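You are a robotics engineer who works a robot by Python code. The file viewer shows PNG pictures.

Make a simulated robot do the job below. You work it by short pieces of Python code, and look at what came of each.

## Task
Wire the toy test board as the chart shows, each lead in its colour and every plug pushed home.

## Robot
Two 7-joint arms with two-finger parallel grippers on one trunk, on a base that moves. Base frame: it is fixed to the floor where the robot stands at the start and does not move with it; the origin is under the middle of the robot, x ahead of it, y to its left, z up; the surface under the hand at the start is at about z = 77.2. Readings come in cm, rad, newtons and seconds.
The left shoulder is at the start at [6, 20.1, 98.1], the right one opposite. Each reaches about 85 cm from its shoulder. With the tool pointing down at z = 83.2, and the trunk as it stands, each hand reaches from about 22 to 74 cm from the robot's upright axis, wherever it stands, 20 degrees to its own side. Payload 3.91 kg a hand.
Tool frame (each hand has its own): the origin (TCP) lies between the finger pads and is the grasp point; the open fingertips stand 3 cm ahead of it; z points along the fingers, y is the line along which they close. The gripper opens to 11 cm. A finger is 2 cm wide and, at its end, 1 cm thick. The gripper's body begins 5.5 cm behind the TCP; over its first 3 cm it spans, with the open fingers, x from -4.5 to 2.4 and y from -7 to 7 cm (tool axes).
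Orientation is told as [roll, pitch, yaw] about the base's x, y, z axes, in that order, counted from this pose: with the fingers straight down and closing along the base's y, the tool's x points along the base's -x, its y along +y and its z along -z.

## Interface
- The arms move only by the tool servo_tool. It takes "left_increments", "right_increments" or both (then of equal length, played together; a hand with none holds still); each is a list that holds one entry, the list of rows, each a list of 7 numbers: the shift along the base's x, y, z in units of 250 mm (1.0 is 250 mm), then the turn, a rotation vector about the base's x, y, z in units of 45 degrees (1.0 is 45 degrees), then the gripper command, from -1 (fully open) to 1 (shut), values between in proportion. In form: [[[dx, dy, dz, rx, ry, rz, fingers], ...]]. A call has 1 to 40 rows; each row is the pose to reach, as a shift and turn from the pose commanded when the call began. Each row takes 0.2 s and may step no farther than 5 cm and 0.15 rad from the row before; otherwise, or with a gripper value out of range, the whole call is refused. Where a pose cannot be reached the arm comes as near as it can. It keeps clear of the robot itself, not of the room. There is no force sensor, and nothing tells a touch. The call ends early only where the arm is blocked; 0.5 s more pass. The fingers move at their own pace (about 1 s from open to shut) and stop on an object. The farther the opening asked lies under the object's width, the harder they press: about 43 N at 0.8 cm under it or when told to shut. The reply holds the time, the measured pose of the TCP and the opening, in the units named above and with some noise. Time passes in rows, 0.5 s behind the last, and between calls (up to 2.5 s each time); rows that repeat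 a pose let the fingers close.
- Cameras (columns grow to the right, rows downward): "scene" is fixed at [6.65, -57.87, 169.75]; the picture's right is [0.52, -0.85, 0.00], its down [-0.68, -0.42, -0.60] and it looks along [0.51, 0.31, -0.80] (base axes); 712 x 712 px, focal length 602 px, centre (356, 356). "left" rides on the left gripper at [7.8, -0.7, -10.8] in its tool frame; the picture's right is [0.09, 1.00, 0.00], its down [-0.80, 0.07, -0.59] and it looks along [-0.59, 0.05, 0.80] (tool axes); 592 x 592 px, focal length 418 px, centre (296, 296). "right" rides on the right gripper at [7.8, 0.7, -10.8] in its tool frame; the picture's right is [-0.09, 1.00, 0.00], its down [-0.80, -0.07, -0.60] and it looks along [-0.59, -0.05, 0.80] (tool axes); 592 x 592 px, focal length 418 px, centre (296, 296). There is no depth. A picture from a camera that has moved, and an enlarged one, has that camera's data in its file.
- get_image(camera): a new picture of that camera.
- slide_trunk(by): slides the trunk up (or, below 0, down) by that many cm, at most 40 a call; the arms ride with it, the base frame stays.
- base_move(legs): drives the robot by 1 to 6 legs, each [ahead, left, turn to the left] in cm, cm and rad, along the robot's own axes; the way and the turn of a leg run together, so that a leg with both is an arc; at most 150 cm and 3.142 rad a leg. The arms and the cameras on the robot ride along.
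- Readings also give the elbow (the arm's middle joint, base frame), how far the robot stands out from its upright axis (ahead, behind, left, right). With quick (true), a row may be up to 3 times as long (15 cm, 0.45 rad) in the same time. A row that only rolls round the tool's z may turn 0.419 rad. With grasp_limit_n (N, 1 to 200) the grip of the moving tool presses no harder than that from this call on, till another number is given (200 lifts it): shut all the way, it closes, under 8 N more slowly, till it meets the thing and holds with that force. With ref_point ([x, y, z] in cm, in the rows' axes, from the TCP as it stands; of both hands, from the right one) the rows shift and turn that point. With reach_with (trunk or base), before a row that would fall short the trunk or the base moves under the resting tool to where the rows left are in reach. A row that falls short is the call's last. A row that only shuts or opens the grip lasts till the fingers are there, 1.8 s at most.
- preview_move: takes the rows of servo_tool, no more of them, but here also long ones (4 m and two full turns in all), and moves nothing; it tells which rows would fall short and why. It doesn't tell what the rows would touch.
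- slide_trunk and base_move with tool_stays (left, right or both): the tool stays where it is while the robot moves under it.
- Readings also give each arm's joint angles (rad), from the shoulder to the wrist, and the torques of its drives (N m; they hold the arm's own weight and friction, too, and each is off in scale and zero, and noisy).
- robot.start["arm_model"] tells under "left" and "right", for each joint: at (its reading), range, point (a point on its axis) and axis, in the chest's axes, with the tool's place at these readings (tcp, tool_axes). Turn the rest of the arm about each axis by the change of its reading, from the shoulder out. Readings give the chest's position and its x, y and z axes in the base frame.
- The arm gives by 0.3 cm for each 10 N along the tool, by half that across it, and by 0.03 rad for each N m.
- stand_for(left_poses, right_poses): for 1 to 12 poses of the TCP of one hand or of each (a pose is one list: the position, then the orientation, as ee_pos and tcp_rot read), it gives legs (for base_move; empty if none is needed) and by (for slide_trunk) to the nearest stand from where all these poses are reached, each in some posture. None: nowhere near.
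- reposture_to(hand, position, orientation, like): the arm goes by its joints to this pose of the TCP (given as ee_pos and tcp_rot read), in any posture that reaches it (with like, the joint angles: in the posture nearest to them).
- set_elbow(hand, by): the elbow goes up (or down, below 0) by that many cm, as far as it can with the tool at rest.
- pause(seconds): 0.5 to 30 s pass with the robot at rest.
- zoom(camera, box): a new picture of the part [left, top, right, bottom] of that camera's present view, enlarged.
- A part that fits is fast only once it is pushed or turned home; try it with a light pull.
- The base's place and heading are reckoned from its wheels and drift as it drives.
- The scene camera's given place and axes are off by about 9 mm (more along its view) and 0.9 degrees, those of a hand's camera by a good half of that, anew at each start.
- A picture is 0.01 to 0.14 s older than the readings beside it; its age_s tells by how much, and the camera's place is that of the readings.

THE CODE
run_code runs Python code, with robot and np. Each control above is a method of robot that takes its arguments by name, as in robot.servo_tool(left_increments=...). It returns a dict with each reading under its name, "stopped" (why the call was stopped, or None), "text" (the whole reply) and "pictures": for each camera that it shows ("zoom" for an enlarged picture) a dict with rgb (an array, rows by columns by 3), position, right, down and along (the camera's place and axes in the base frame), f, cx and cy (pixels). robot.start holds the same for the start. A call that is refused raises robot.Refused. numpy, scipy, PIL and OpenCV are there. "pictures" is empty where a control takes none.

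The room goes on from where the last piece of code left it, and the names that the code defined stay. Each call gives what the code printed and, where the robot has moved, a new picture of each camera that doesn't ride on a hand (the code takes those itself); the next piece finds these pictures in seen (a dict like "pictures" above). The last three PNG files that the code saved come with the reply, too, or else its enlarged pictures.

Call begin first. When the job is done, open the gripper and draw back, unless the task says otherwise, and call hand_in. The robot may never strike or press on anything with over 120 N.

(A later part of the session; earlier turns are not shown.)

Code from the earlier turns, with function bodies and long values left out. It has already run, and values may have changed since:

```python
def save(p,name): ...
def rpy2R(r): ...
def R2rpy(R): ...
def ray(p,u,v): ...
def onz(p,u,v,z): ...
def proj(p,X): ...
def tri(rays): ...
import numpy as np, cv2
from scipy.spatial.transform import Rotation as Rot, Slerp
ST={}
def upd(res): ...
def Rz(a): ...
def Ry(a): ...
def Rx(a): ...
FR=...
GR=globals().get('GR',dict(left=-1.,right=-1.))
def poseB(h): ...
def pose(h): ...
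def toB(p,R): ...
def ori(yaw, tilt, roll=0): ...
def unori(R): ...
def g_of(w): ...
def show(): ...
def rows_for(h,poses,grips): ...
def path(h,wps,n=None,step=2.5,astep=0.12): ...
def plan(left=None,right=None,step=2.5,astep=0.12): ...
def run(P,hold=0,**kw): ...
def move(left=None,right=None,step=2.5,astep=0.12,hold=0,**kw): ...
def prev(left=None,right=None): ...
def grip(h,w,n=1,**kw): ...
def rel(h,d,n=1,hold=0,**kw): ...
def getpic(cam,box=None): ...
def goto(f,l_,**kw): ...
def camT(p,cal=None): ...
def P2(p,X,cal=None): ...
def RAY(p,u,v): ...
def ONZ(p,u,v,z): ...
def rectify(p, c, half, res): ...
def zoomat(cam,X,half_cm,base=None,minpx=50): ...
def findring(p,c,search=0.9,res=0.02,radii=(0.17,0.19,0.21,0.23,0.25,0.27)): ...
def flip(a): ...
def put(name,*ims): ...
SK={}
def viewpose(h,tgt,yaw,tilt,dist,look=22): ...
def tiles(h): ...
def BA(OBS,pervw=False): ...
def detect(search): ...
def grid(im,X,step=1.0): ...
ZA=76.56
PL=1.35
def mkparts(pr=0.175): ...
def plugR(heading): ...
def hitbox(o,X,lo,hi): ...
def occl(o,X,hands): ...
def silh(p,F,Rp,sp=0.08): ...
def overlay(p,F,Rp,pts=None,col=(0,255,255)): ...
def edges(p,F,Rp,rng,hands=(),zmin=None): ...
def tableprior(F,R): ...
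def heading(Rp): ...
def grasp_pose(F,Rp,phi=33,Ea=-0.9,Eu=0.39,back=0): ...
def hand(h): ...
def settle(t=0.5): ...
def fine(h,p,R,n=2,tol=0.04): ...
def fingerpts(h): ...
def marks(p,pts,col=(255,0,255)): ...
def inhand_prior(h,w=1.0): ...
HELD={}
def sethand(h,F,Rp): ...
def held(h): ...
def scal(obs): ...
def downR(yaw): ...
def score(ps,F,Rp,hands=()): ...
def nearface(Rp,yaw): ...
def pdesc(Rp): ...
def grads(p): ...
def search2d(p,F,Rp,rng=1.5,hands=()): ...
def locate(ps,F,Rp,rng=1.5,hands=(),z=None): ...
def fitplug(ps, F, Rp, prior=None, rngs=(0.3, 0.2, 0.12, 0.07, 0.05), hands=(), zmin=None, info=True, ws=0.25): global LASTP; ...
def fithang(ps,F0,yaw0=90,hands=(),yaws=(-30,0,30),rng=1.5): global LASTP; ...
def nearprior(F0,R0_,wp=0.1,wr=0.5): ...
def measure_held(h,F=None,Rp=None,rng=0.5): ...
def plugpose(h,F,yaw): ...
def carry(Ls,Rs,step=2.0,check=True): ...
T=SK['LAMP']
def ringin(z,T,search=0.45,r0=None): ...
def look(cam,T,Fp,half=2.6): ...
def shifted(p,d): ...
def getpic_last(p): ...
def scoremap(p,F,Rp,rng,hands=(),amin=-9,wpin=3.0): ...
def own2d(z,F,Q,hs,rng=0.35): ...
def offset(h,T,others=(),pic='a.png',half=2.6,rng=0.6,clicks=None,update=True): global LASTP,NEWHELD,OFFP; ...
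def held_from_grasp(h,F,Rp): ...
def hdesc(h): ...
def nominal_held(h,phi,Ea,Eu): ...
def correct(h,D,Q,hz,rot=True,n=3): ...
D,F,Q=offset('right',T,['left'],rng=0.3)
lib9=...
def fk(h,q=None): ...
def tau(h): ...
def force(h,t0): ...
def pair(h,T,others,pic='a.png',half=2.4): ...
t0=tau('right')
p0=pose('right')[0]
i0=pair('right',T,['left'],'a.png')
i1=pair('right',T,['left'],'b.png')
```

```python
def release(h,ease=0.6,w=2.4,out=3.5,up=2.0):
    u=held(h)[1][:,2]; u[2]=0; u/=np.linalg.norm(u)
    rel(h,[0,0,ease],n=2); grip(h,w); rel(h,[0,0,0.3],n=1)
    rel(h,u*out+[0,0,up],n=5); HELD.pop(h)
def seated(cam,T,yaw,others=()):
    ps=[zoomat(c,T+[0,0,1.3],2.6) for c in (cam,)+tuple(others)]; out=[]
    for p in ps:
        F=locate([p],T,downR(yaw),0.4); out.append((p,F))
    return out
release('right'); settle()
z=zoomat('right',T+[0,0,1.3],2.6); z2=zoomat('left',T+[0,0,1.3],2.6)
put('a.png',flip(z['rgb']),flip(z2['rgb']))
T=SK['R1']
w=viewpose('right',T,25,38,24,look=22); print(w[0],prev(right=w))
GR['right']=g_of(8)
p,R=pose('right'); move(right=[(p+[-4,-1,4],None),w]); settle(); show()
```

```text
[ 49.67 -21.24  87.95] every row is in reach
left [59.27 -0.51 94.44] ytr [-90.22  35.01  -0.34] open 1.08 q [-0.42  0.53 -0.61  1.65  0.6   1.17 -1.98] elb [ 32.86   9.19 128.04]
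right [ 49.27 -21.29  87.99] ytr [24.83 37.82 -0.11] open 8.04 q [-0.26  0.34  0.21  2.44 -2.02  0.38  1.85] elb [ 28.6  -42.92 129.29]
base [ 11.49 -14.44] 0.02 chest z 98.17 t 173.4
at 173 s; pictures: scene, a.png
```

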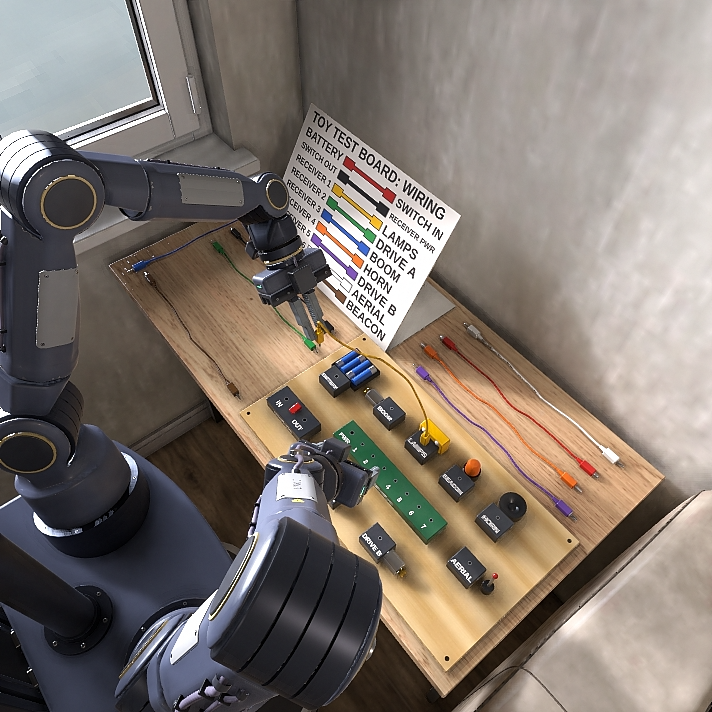

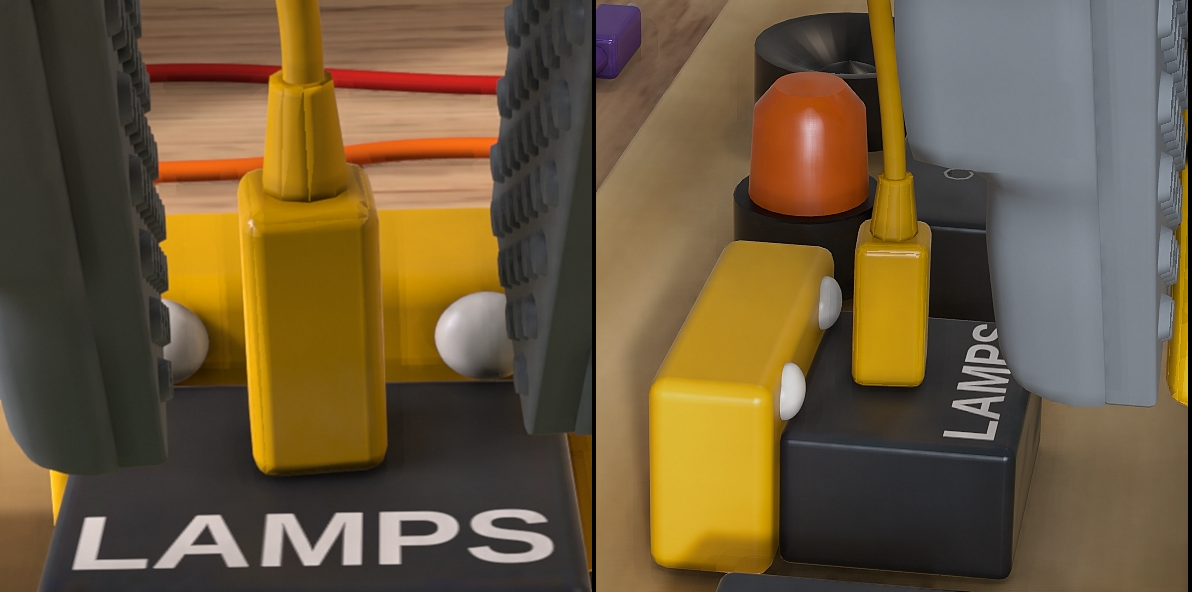

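```python
nominal_held('left',33,-1.05,0.55); hdesc('left')
w=viewpose('right',T,25,40,27,look=22); move(right=w)
move(left=[plugpose('left',(58,-10,88),-90),plugpose('left',T+[0,0,4.5],-90)],step=1.5)
move(left=plugpose('left',T+[0,0,PL+1.0],-90),step=0.7,hold=1); settle()
D,F,Q=offset('left',T,['right']); hdesc('left'); show()
```

```text
left F [0.11 0.   4.18] phi 33.0 side 0.0 open 1.08
  left ring 0.91 seen-map [0.1  0.04 0.  ]
  right ring 0.85 seen-map [-0.37 -0.11  0.  ]
 fit n 162 inl 0.92 shifts [[0.0, 0.0], [0.0, -0.0]]
 tip-hole [-0.015, 0.272, 1.058] axis [-0.025, -0.009, -1.0] | readings [-0.04, 0.15, 0.89] own [0.0, 0.12, 0.96] t -0.18 sc 0.57 0.75
left F [0.15 0.16 3.98] phi 32.5 side -1.5 open 1.08
left [ 56.57 -14.89  85.46] ytr [-90.16  33.06   0.11] open 1.08 q [-0.59  0.74 -0.45  1.81  0.81  0.76 -1.94] elb [ 36.08   2.12 125.95]
right [ 47.21 -22.44  89.02] ytr [25.17 39.88 -0.11] open 8.04 q [-0.23  0.24  0.24  2.52 -2.09  0.37  1.92] elb [ 25.32 -43.93 129.66]
base [ 11.49 -14.44] 0.02 chest z 98.16 t 180.4
at 180 s; pictures: scene, a.png
```

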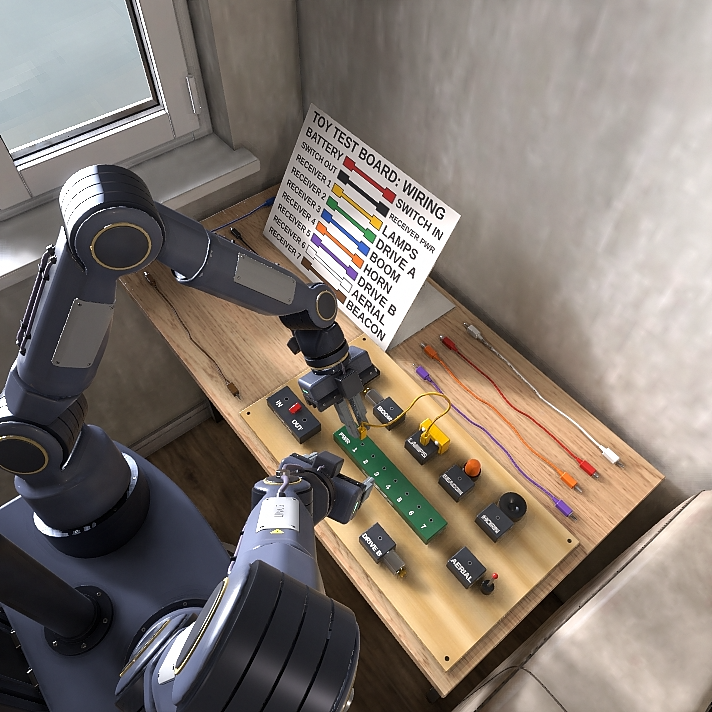

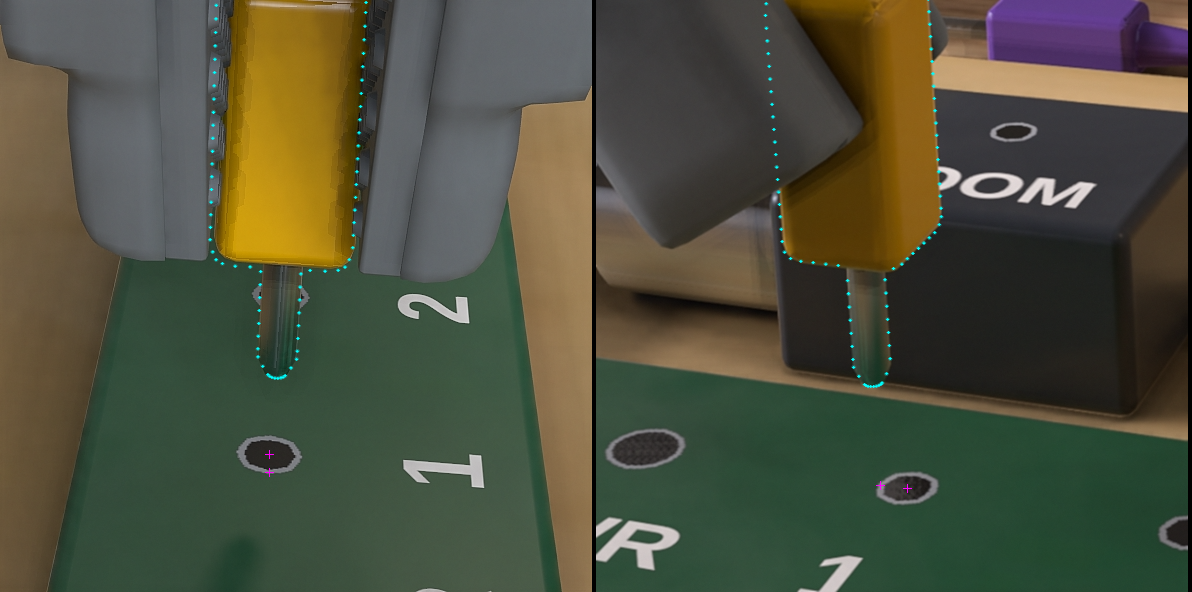

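```python
lib10=r'''
def correct(h,D,Q,hz,rot=True,n=3,gain=1.0):
    p,R=pose(h); f,Qh=HELD[h]; tip=p+R@(f+PL*Qh[:,0])
    a=Q[:,0]-R[:,1]*(R[:,1]@Q[:,0]); a/=np.linalg.norm(a); rv=np.cross(a,[0,0,-1.])
    if not rot or np.linalg.norm(rv)<0.015: rv=np.zeros(3)
    dR=Rot.from_rotvec(rv).as_matrix()
    d=np.array([-D[0]*gain,-D[1]*gain,hz-D[2]]); p1=tip+d+dR@(p-tip)
    P={h:path(h,[(p1,dR@R)],[max(n,int(np.linalg.norm(d)/0.3))])[0]}; run(P,hold=1)
def squareheld(h):
    f,Q=HELD[h]; tip=f+PL*Q[:,0]; s=np.array([0,np.sign(Q[1,1]),0.]); a=Q[:,0]*[1,0,1]; a/=np.linalg.norm(a)
    HELD[h]=(tip-PL*a,np.stack([a,s,np.cross(a,s)],1))
def align(h,T,others,D,Q,tol=0.07,hs=(0.55,0.25,0.25,0.25)):
    for i,hz in enumerate(hs):
        squareheld(h); correct(h,D,Q,hz,rot=(i==0),gain=1.0 if i==0 else 0.8); settle()
        D,F,Q=offset(h,T,others,rng=0.25)
        if i>0 and np.hypot(D[0],D[1])<tol: break
    return D,Q
def push(h,T,others,D,fmax=20):
    t0=tau(h); p0=pose(h)[0]; need=D[2]+PL; cmd=0; log=[]
    def st(d,xy=(0,0)):
        nonlocal cmd
        rel(h,[xy[0],xy[1],-d],n=max(2,int(d/0.15)),hold=1); cmd+=d; f=force(h,t0); dz=p0[2]-pose(h)[0][2]
        print('  cmd %.2f went %.2f of %.2f'%(cmd,dz,need),'force',np.round(f,0)); return dz,f
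    dz,f=st(D[2]+0.5,-0.6*D[:2]); i0=pair(h,T,others,'a.png')
    dz,f=st(0.35)
    if dz<D[2]+0.4 or f[2]<-14:
        pair(h,T,others,'b.png'); print('BLOCKED'); rel(h,[0,0,cmd+0.2],n=4); return None
    while cmd<need+0.95:
        dz,f=st(0.4 if cmd<need+0.1 else 0.25)
        if f[2]<-fmax and dz>need-0.25: break
        if f[2]<-32: break
    pair(h,T,others,'b.png'); return cmd-dz
'''
exec(lib10)
D,Q=align('left',T,['right'],D,Q)
```

```text
left ring 0.91 seen-map [-0.   0.1  0. ]
  right ring 0.83 seen-map [-0.37 -0.11  0.  ]
 fit n 218 inl 0.83 shifts [[0.0, 0.0], [0.0, -0.0]]
 tip-hole [0.001, 0.001, 0.505] axis [-0.011, -0.002, -1.0] | readings [0.15, -0.14, 0.55] own [0.01, -0.11, 0.44] t -0.12 sc 0.53 0.61
  left ring 0.89 seen-map [0.   0.08 0.  ]
  right ring 0.83 seen-map [-0.37 -0.11  0.  ]
 fit n 224 inl 0.78 shifts [[0.0, 0.0], [0.0, -0.0]]
 tip-hole [-0.037, 0.004, 0.265] axis [-0.011, -0.001, -1.0] | readings [-0.03, 0.15, 0.22] own [-0.03, 0.1, 0.33] t 0.11 sc 0.50 0.60
at 183 s; pictures: scene, a.png
```

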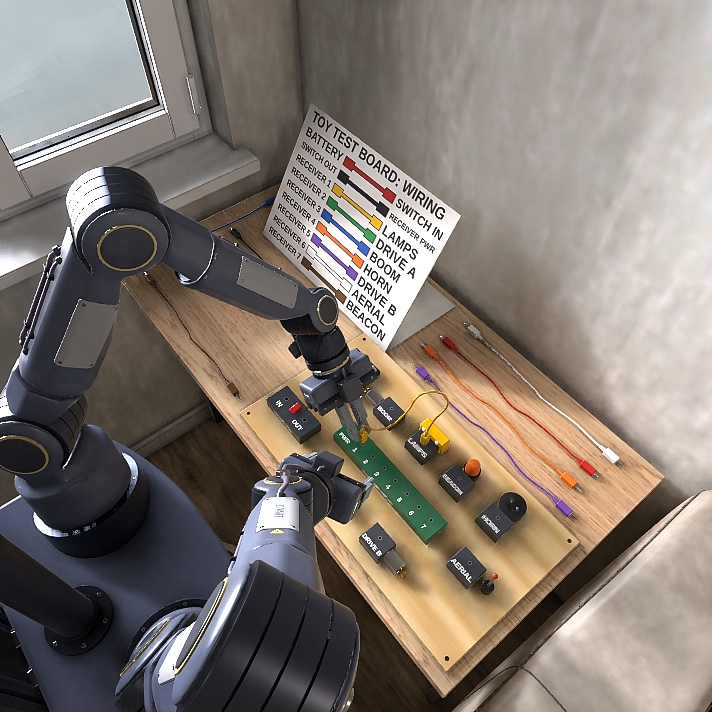

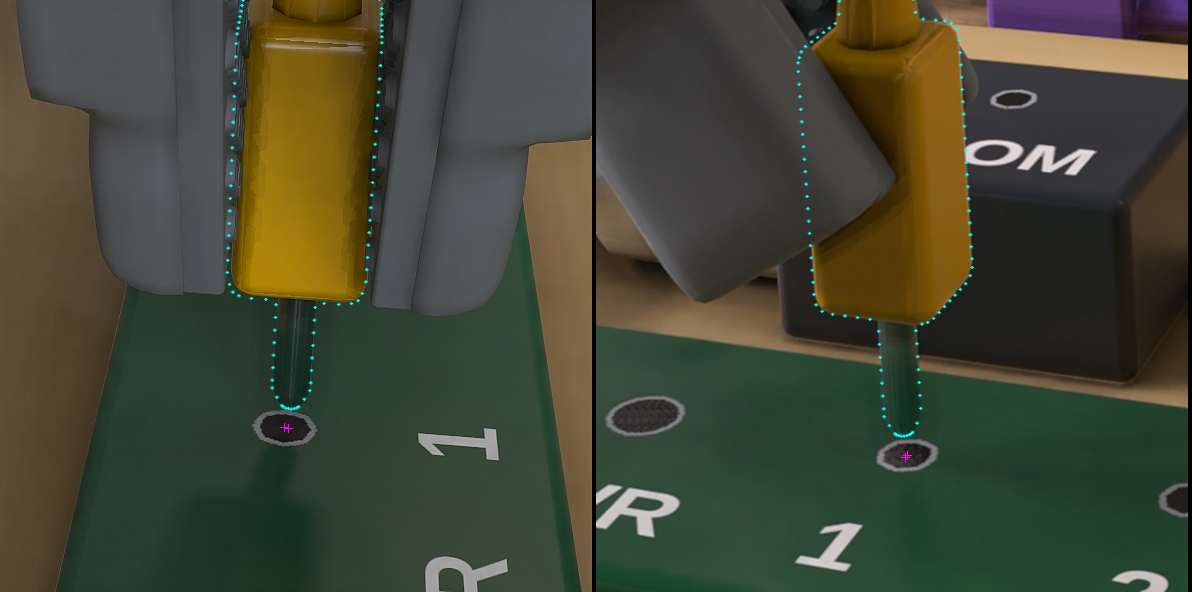

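```python
ease=push('left',T,['right'],D); print(ease)
```

```text
cmd 0.76 went 0.75 of 1.61 force [ 0. -1. -2.]
  cmd 1.11 went 1.02 of 1.61 force [-1. -1. -3.]
  cmd 1.51 went 1.23 of 1.61 force [-1. -1. -8.]
  cmd 1.91 went 1.62 of 1.61 force [ 0.  0. -8.]
  cmd 2.16 went 1.66 of 1.61 force [ -0.  -1. -13.]
  cmd 2.41 went 1.67 of 1.61 force [  1.  -3. -21.]
0.7446856953014502
at 188 s; pictures: scene, a.png, b.png
```

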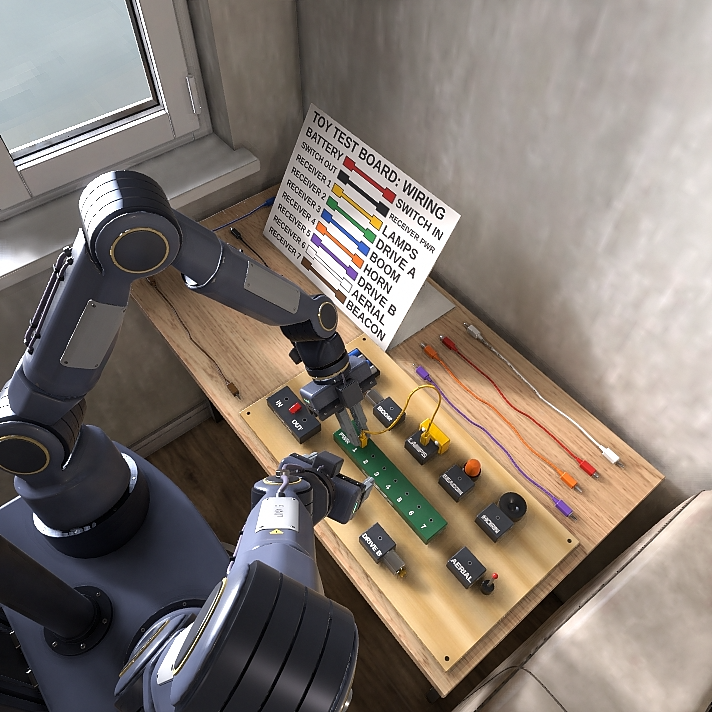

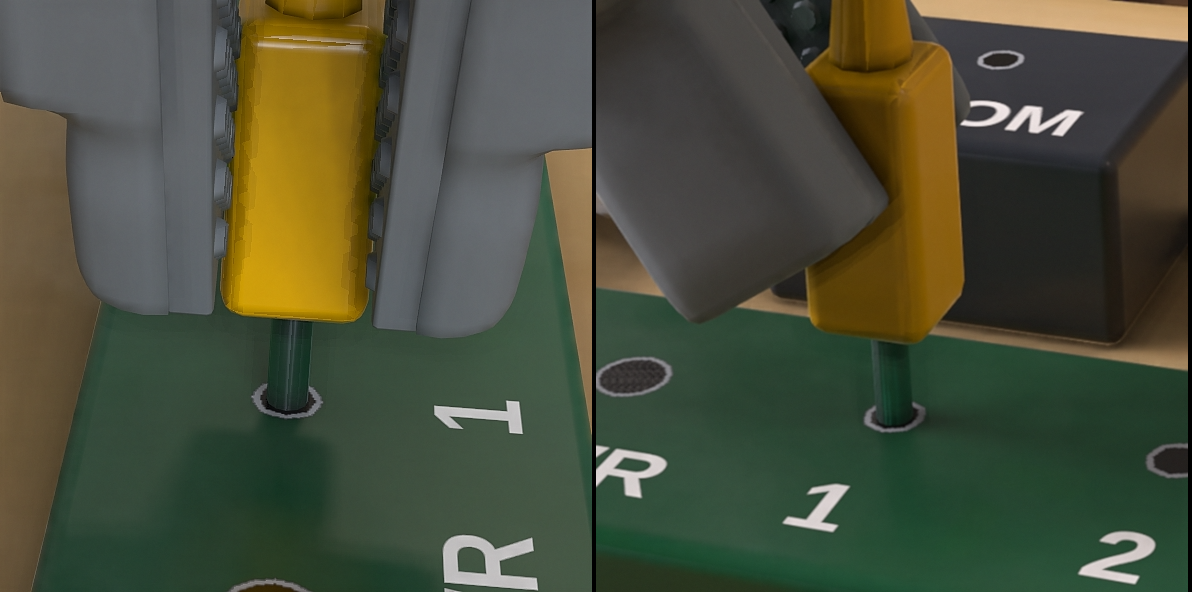

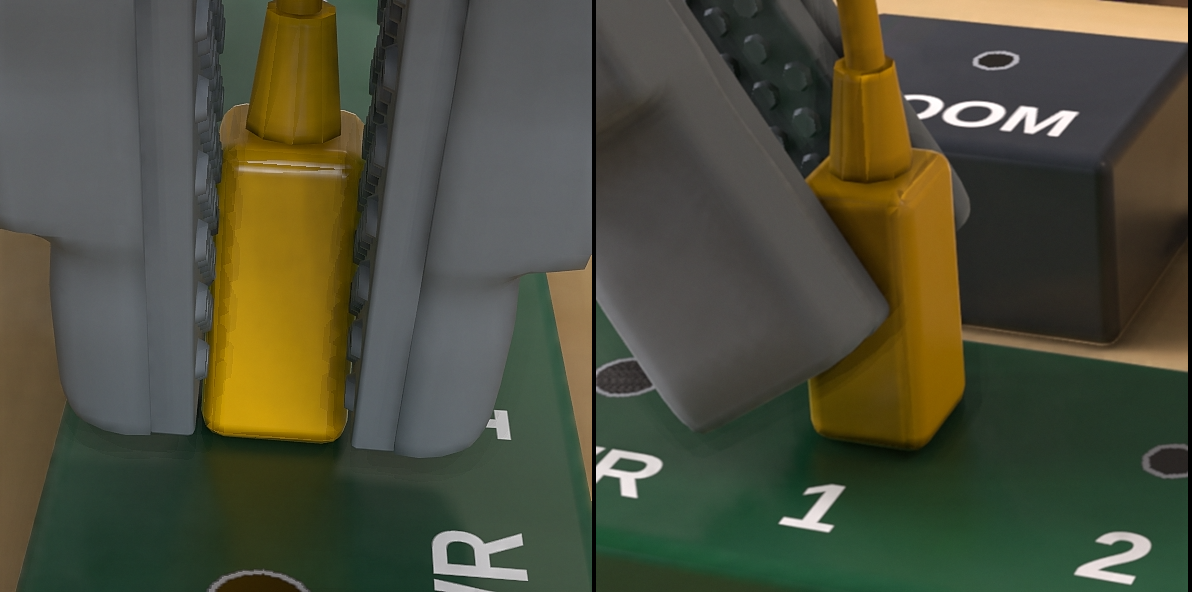

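```python
release('left',ease=0.65)
p,R=pose('left'); move(left=(p+[-2,8,10],None))
move(right=([40,-32,98],ori(30,25))); settle()
put('a.png',flip(getpic('right')['rgb']),cv2.resize(zoomat('scene',(58,-18,82),17)['rgb'],(592,592)))
```

```text
at 196 s; pictures: scene, a.png
```

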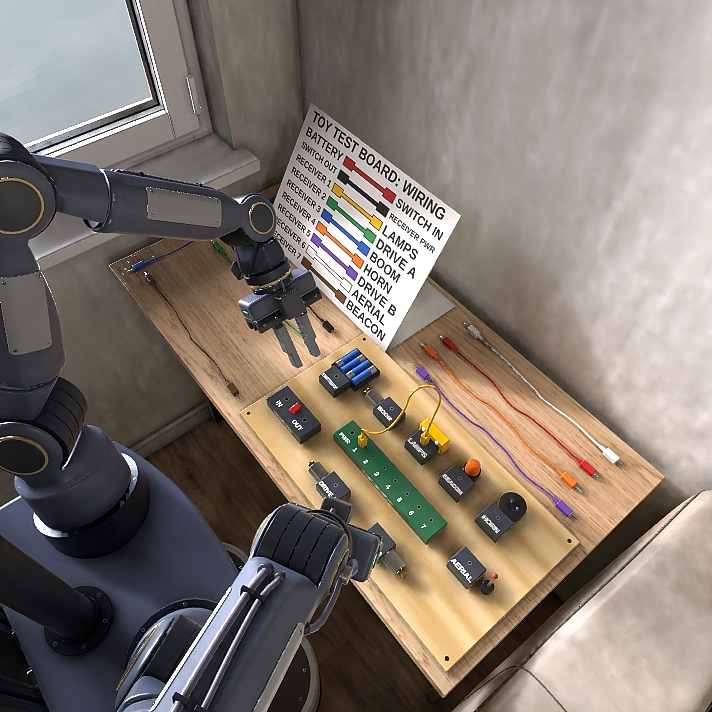

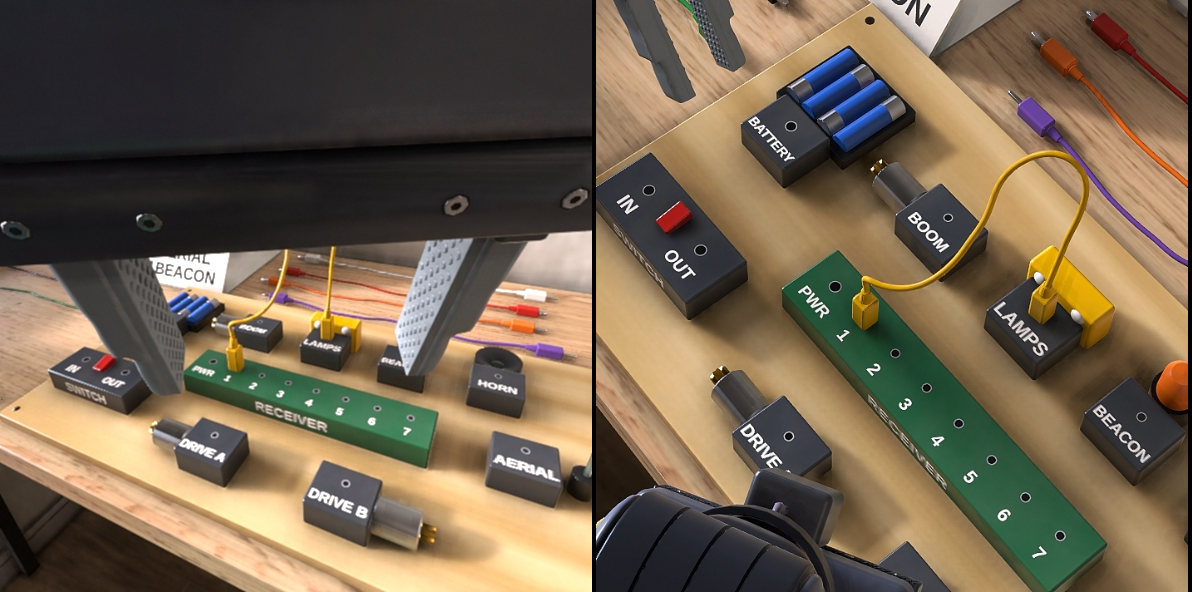

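```python
lib11=r'''
def fit_table(h,F,Rp,rng=1.2,half=3.2,dh=(0,)):
    z=zoomat(h,F-1.0*Rp[:,0],half); hs=[hand(h)]; best=None
    for d in dh:
        Rq=Rz(d)@Rp; F1=locate([z],F,Rq,rng,hs,z=ZA); F1,R1=fitplug([z],F1,Rq,tableprior,rngs=(0.2,0.12,0.07,0.05),hands=hs,info=False); s=score([z],F1,R1,hs)[0]
        if best is None or s>best[0]: best=(s,F1,R1)
    s,F1,R1=best; print(' table fit %.2f'%s,F1,'heading %.1f'%heading(R1))
    return z,F1,plugR(heading(R1))
def take_table(h,F,Rp,phi=33,Ea=-1.05,Eu=0.37):
    gp,gR=grasp_pose(F,Rp,phi,Ea,Eu); GR[h]=g_of(2.8)
    move(**{h:(gp+[0,0,1.3],gR)},step=1.2,hold=1); settle()
    z,F1,R1=fit_table(h,F,Rp,rng=0.4)
    if np.linalg.norm(F1-F)>0.45 or abs((heading(R1)-heading(Rp)+180)%360-180)>5:
        put('a.png',overlay(z,F1,R1)); raise RuntimeError('fit jumped')
    gp,gR=grasp_pose(F1,R1,phi,Ea,Eu); move(**{h:(gp,gR)},step=0.45,hold=1); print(' at grasp',pose(h)[0]-gp)
    grip(h,0); settle(); held_from_grasp(h,F1,R1); hdesc(h)
    z2=zoomat(h,F1-1.0*R1[:,0],3.0); put('a.png',overlay(z,F1,R1),overlay(z2,*held(h)))
def take_hang(h,F,Rp,phi=35,Ea=-1.2,Eu=0.15):
    gp,gR=grasp_pose(F,Rp,phi,Ea,Eu); move(**{h:(gp,gR)},step=0.7,hold=1); print(' at grasp',pose(h)[0]-gp)
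    grip(h,0); settle(); held_from_grasp(h,F,Rp); hdesc(h)
    z2=zoomat(h,F-1.0*Rp[:,0],3.0); return z2
'''
exec(lib11)
Fb,Rb=np.array([46.1,6.0,ZA]),plugR(-93)
gp,gR=grasp_pose(Fb,Rb); GR['left']=g_of(3.5)
wp=[([50,6,100],ori(-20,10)),([48,12,97],ori(60,-20)),(gp+[0,1.5,9],gR),(gp+[0,1,4.5],gR)]
print(prev(left=wp)); move(left=wp,step=3); settle(); show()
z,Fb,Rb=fit_table('left',Fb,Rb); put('a.png',overlay(z,Fb,Rb))
```

```text
every row is in reach
left [46.24 10.6  82.99] ytr [ 87.34 -57.18   0.11] open 3.47 q [-0.04  0.77 -0.92  1.93  0.93  1.51  0.17] elb [ 41.07  13.12 121.12]
right [ 40.2  -32.08  98.02] ytr [29.81 25.15  0.06] open 8.04 q [-0.41 -0.38 -0.08  2.39 -0.35  0.83 -0.05] elb [  6.08 -50.25 126.08]
base [ 11.49 -14.44] 0.02 chest z 97.99 t 203.7
 table fit 0.53 [46.2   6.   76.56] heading -91.7
at 204 s; pictures: scene, a.png
```

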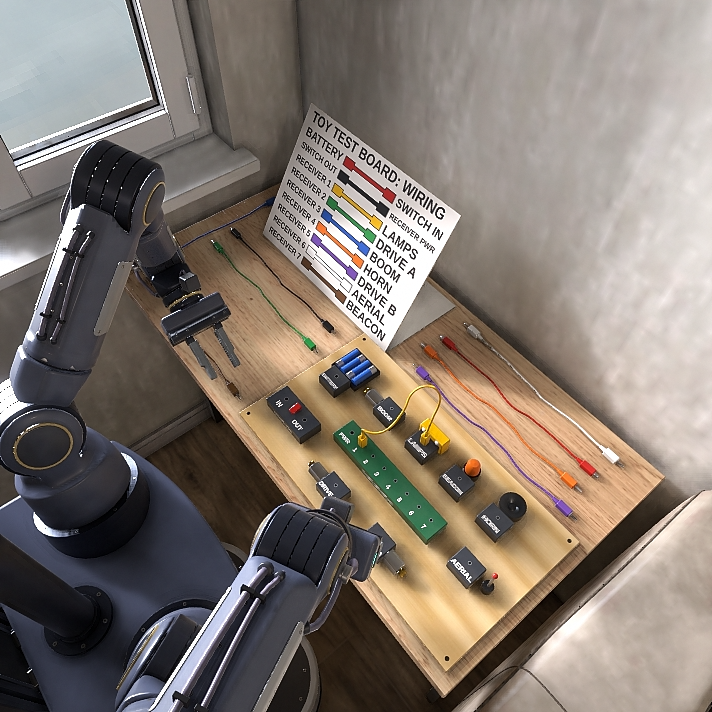

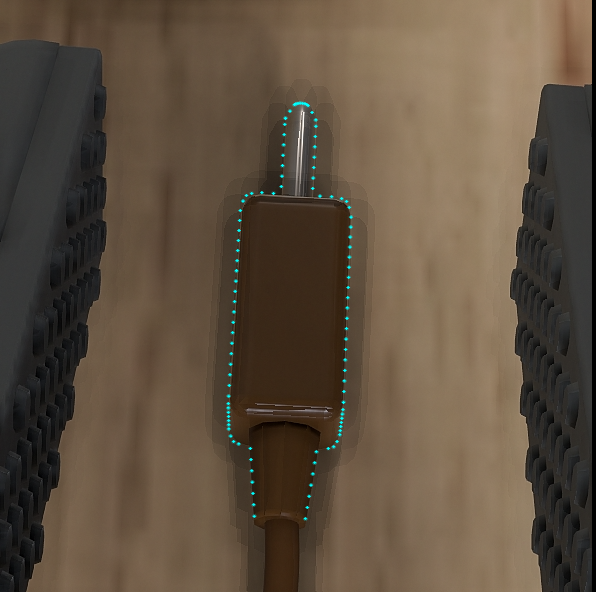

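```python
take_table('left',Fb,Rb)
def lift_left(f0):
    p,R=pose('left')
    move(left=[(p+[0,1,3],R),([f0,16,95],R),([f0,20,104],R),([50,18,113],ori(82,-45)),([50,18,114],ori(50,-15)),([48,16,114],ori(-10,10)),([50,12,114],ori(-60,25)),([51,10,114],ori(-90,28))],step=1.5,astep=0.09)
def find_hang(X0,yaw=80,h='right',via=None,wait=4):
    settle(wait); b=zoomat('scene',X0+[0,0,1],4,minpx=30)
    gp,gR=grasp_pose(X0,downR(yaw),phi=35); GR[h]=g_of(4.5); pre=gp+Rz(yaw)@np.array([-6.5,0,1.5])
    move(**{h:(via or [])+[(pre,gR)]},step=3); settle(1)
    a=zoomat(h,X0+[0,0,1],4)
    s,F,Rp=fithang([a,b],X0,yaw+8,hands=[hand(h)],rng=2.0); Rp=nearface(Rp,yaw); print(s,F,pdesc(Rp))
    put('b.png',flip(overlay(LASTP[0],F,Rp)),cv2.resize(overlay(LASTP[1],F,Rp),(592,592))); return F,Rp
lift_left(48)
Fh,Rh=find_hang(np.array([50.9,4.7,84.3]),via=[([44,-20,97],ori(60,30))]); show()
```

```text
table fit 0.42 [46.23  6.13 76.56] heading -91.4
 at grasp [0.13 0.06 0.07]
left F [0.22 0.   4.19] phi 33.2 side 0.0 open 1.08
[0.84 0.79] [51.29  5.03 83.84] axis [-0.014, 0.032, -0.999] yaw 87.9
left [ 51.1   10.16 114.06] ytr [-90.16  28.07  -0.11] open 1.08 q [-0.6   0.1  -0.72  1.4   0.2   1.69 -1.67] elb [ 20.31  15.27 130.09]
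right [49.29 -3.76 89.07] ytr [80.18 35.07  0.06] open 4.53 q [-0.49  0.64  0.15  1.97  0.2   0.32 -0.99] elb [ 35.5  -35.32 127.04]
base [ 11.49 -14.44] 0.02 chest z 98.08 t 230.8
at 231 s; pictures: scene, a.png, b.png
```

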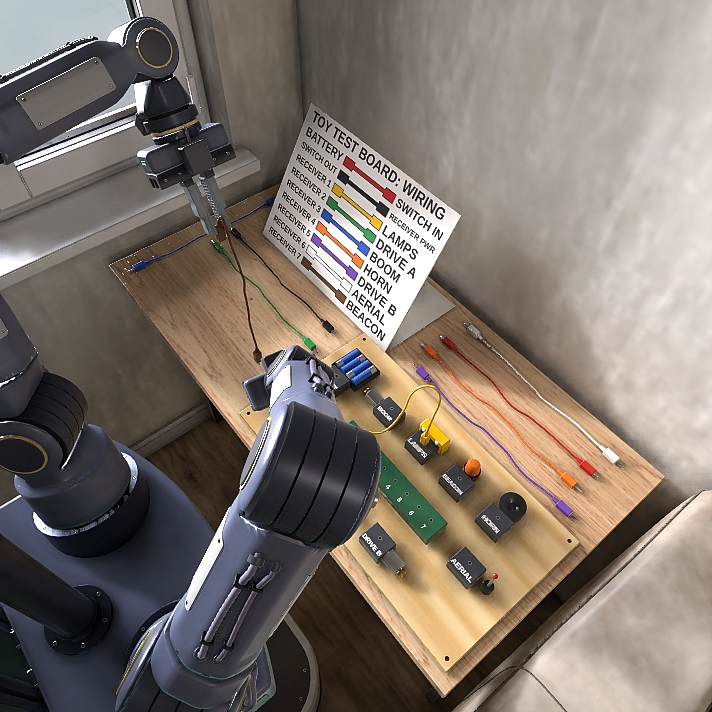

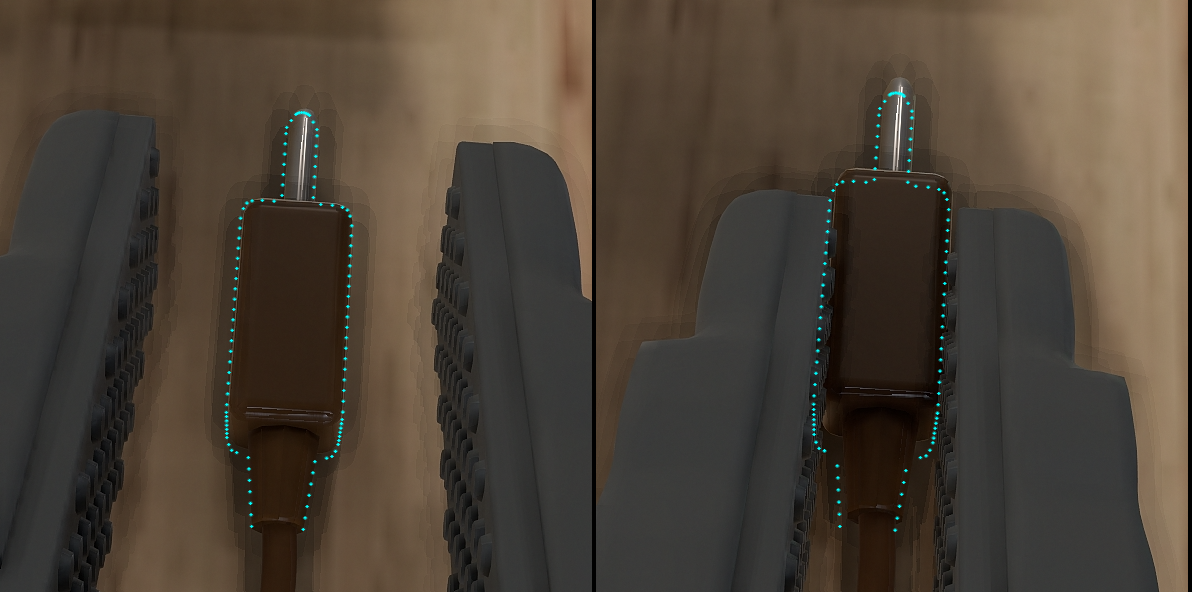

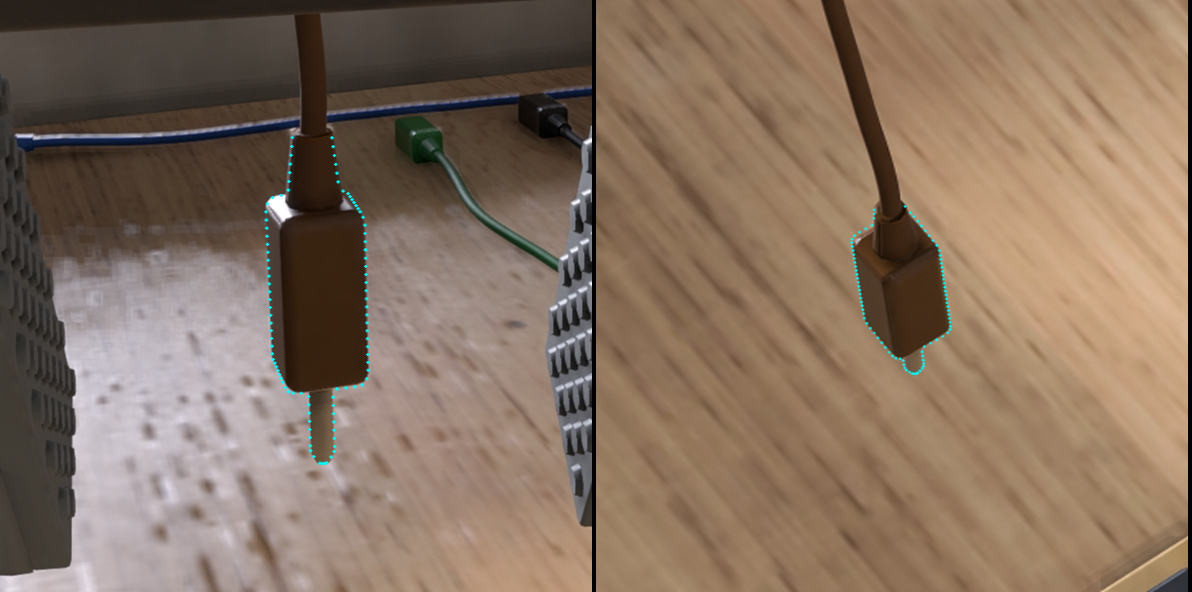

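```python
def close_in(Fh,Rh,h='right'):
    gp,gR=grasp_pose(Fh,Rh,phi=35,Ea=-1.2,Eu=0.15); GR[h]=g_of(3.2)
    move(**{h:[(gp+Rh[:,2]*5,gR),(gp+Rh[:,2]*2.5,gR)]},step=1.5); settle(1)
    a=zoomat(h,Fh+[0,0,1],3.2); hs=[hand(h)]
    F=locate([a],Fh,Rh,0.6,hs); F,Rp=fitplug([a],F,Rh,nearprior(F,Rh,0.3,1.0),rngs=(0.15,0.1,0.06,0.05),hands=hs); print(F,pdesc(Rp))
    if np.linalg.norm(F-Fh)>0.6: put('a.png',flip(overlay(a,F,Rp))); raise RuntimeError('fit jumped')
    z2=take_hang(h,F,Rh); put('a.png',flip(overlay(a,F,Rp)),flip(overlay(z2,*held(h))))
    if not 0.95<ST[h+'_opening']<1.25: raise RuntimeError('bad grip')
close_in(Fh,Rh)
T=SK['R7']
carry([((51,8,104),-90),((49,4,98),-90),((46,-8,96),-85),((46,-22,94),-80),((50,-31,91),-80),(T+[0,0,5],-80)],
      [((50,-4,88),85),((46,-14,93),80),((44,-28,94),80),((47,-42,93),90),((57,-50,91),100),((62,-52,89),105)])
move(left=plugpose('left',T+[0,0,PL+1.0],-80),step=0.7,hold=1); settle(); show()
put('b.png',flip(getpic('left')['rgb']),flip(getpic('right')['rgb']))
```

```text
fit n 146 inl 0.92 shifts [[0.0, 0.0]]
[51.29  5.13 83.97] axis [-0.016, 0.008, -1.0] yaw 89.4
 at grasp [ 0.01 -0.03 -0.06]
right F [0.53 0.   4.05] phi 35.0 side 0.0 open 1.08
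spans [20.0, 18.9, 20.2, 20.0, 20.2, 19.3]
left [ 56.35 -31.79  85.73] ytr [-79.79  33.23   0.17] open 1.08 q [-0.78  0.92 -0.23  1.61  0.67  0.49 -1.32] elb [ 36.56  -5.12 123.84]
right [ 62.48 -53.82  92.63] ytr [105.39  35.12  -0.52] open 1.08 q [ 0.38  0.74 -0.22  0.96  0.28  1.71 -2.37] elb [ 39.01 -50.85 118.53]
base [ 11.49 -14.44] 0.02 chest z 98.19 t 246.4
at 246 s; pictures: scene, a.png, b.png
```

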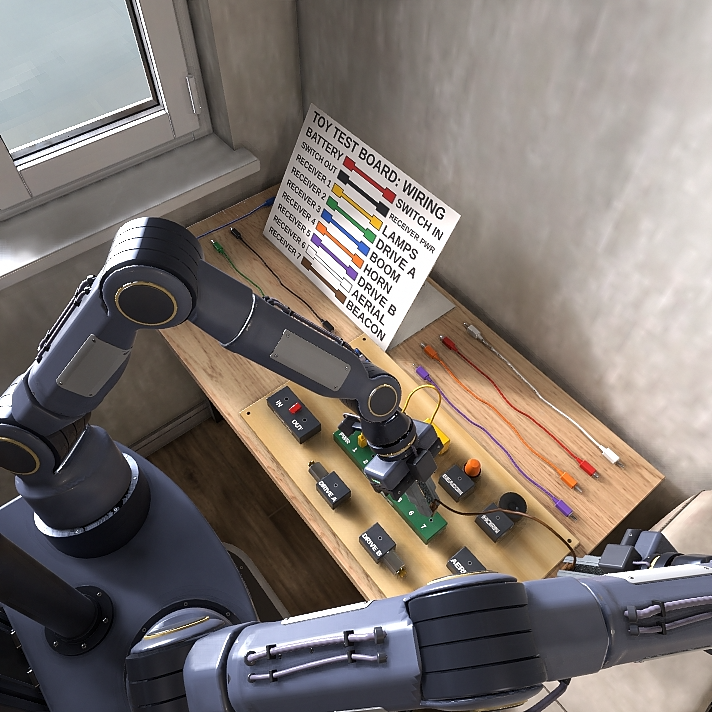

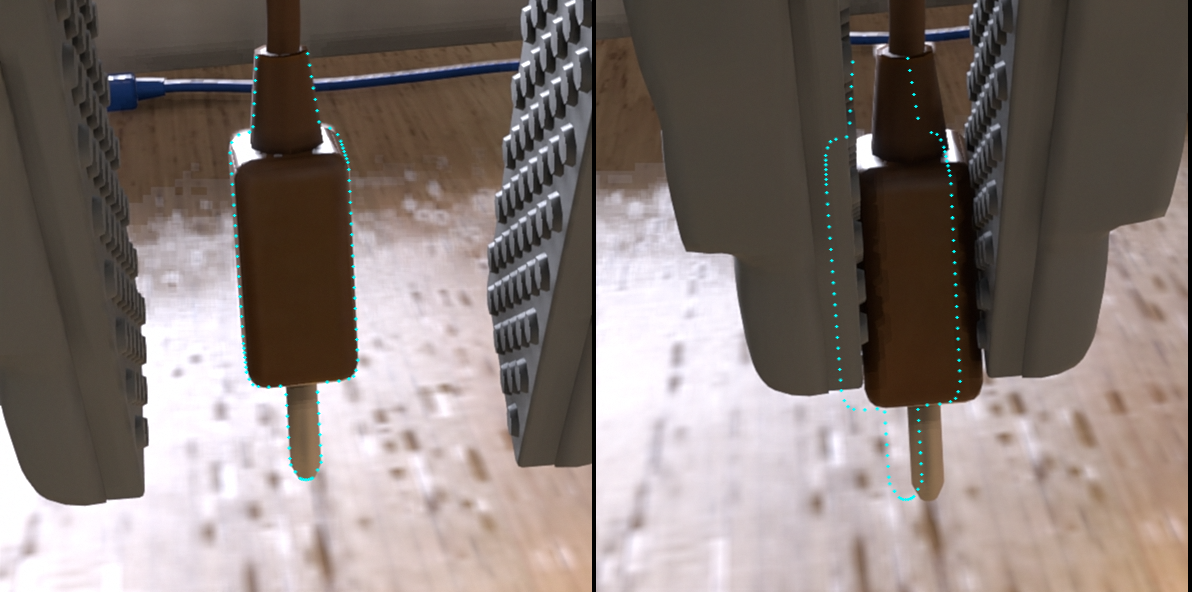

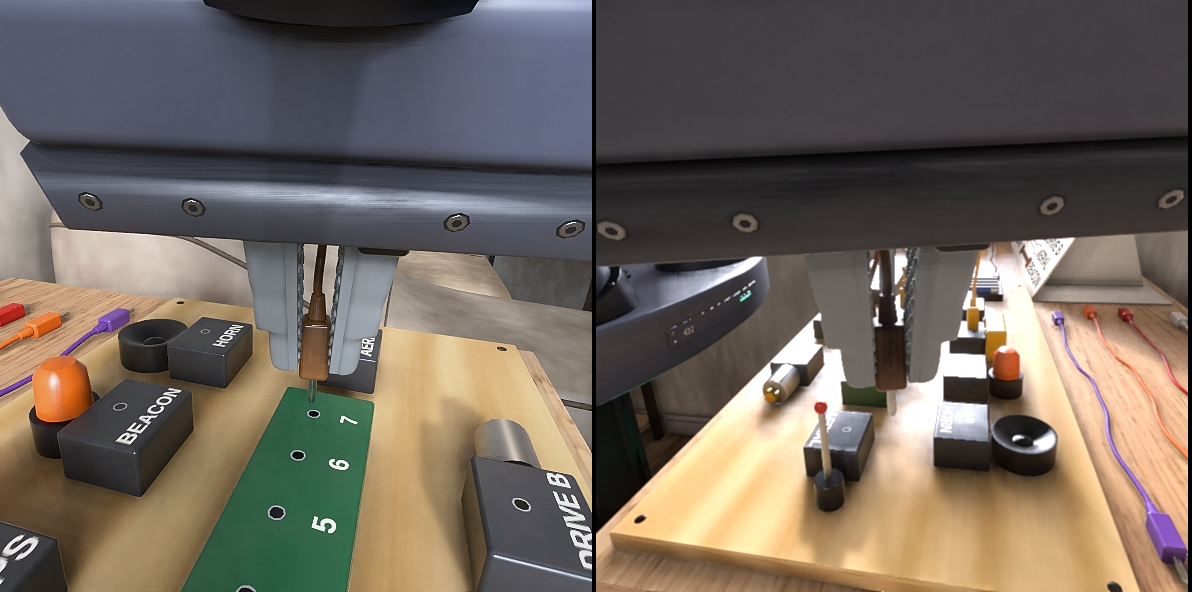

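```python
def watchyaw(h,P,T,off):
    # yaw of a hand holding its plug at P so that T shows 'off' degrees to the left of its camera's heading
    yaw=np.degrees(np.arctan2(T[1]-P[1],T[0]-P[0]))
    for i in range(40):
        c=np.array(P,float)-Rz(yaw)@np.array([14.3,0,0]); b=np.degrees(np.arctan2(T[1]-c[1],T[0]-c[0])); yaw+=0.7*((b-off-yaw+180)%360-180)
    return yaw
P=(46,-49,86.5); y=watchyaw('right',P,T,-19); print(y)
move(right=plugpose('right',P,y),step=2); settle()
D,F,Q=offset('left',T,['right']); hdesc('left')
```

```text
88.35870155572387
  left ring 0.92 seen-map [-0.08 -0.3   0.  ]
  right ring 0.97 seen-map [-0.06 -0.12  0.  ]
 fit n 193 inl 0.88 shifts [[-0.0, -0.0], [-0.0, 0.0]]
 tip-hole [0.1, 0.456, 0.817] axis [-0.011, -0.019, -1.0] | readings [0.05, 0.23, 1.05] own [0.13, 0.36, 0.76] t -0.12 sc 0.56 0.70
left F [ 0.41 -0.    4.19] phi 32.3 side -1.0 open 1.08
at 249 s; pictures: scene, a.png
```

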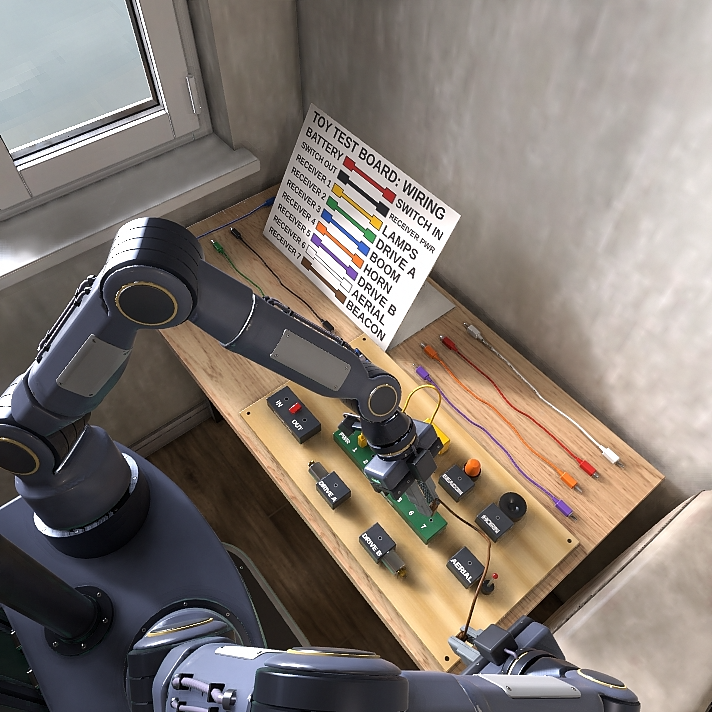

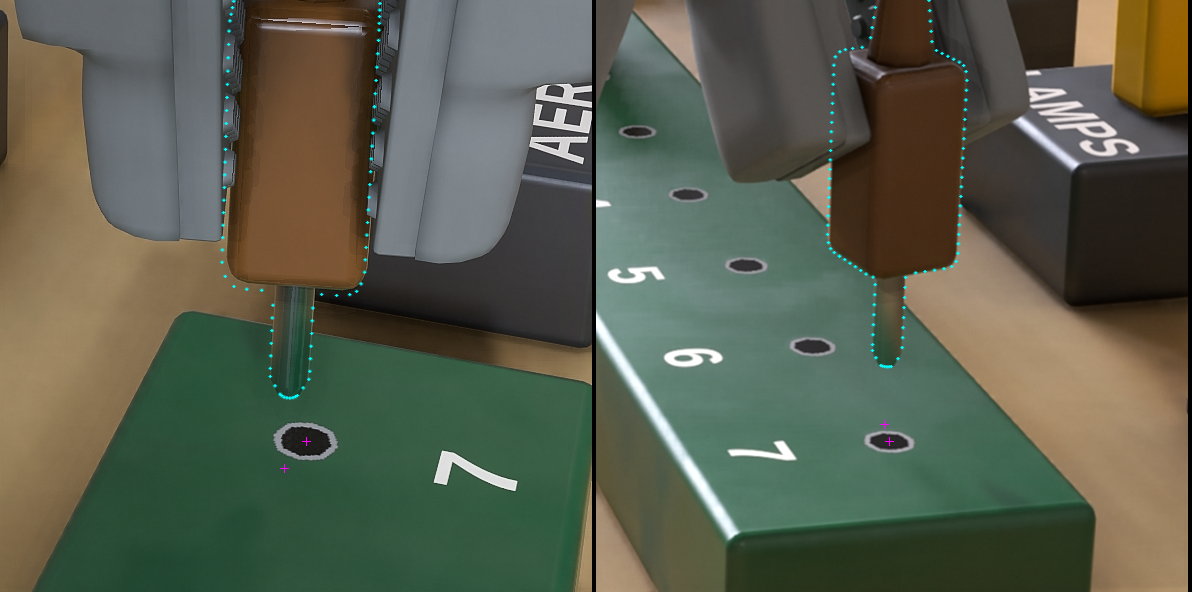

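```python
import shutil
def insert(h,T,others,D,Q):
    D,Q=align(h,T,others,D,Q); shutil.copy('a.png','c.png')
    if np.hypot(D[0],D[1])>0.1: print('not centred'); return None
    return push(h,T,others,D)
ease=insert('left',T,['right'],D,Q); print(ease)
```

```text
left ring 0.92 seen-map [-0.06 -0.43  0.  ]
  right ring 0.97 seen-map [-0.06 -0.12  0.  ]
 fit n 195 inl 0.86 shifts [[0.0, 0.0], [0.0, -0.0]]
 tip-hole [-0.083, -0.058, 0.576] axis [-0.018, -0.009, -1.0] | readings [-0.2, -0.15, 0.69] own [-0.07, -0.06, 0.55] t -0.01 sc 0.51 0.70
  left ring 0.87 seen-map [ 0.02 -0.11  0.  ]
  right ring 0.97 seen-map [-0.06 -0.12  0.  ]
 fit n 218 inl 0.84 shifts [[-0.0, -0.0], [-0.0, 0.0]]
 tip-hole [-0.061, 0.088, 0.291] axis [0.009, 0.05, -0.999] | readings [-0.01, -0.24, 0.48] own [-0.04, -0.12, 0.17] t -0.20 sc 0.45 0.70
  left ring 0.86 seen-map [ 0.02 -0.06  0.  ]
  right ring 0.95 seen-map [-0.06 -0.12  0.  ]
 fit n 201 inl 0.89 shifts [[-0.0, -0.0], [-0.0, 0.0]]
 tip-hole [0.018, 0.002, 0.193] axis [-0.016, -0.007, -1.0] | readings [-0.11, 0.09, 0.3] own [0.0, 0.12, 0.28] t 0.12 sc 0.47 0.72
  cmd 0.69 went 0.57 of 1.54 force [ 2. -0. -2.]
  cmd 1.04 went 0.95 of 1.54 force [ 1. -0. -3.]
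  cmd 1.44 went 1.03 of 1.54 force [ 3. -2. -8.]
  cmd 1.84 went 1.63 of 1.54 force [ 1. -1. -8.]
  cmd 2.09 went 1.64 of 1.54 force [  2.  -2. -11.]
  cmd 2.34 went 1.65 of 1.54 force [  3.  -4. -19.]
  cmd 2.59 went 1.66 of 1.54 force [  4.  -4. -21.]
0.933172521278729
at 259 s; pictures: scene, c.png, a.png, b.png
```

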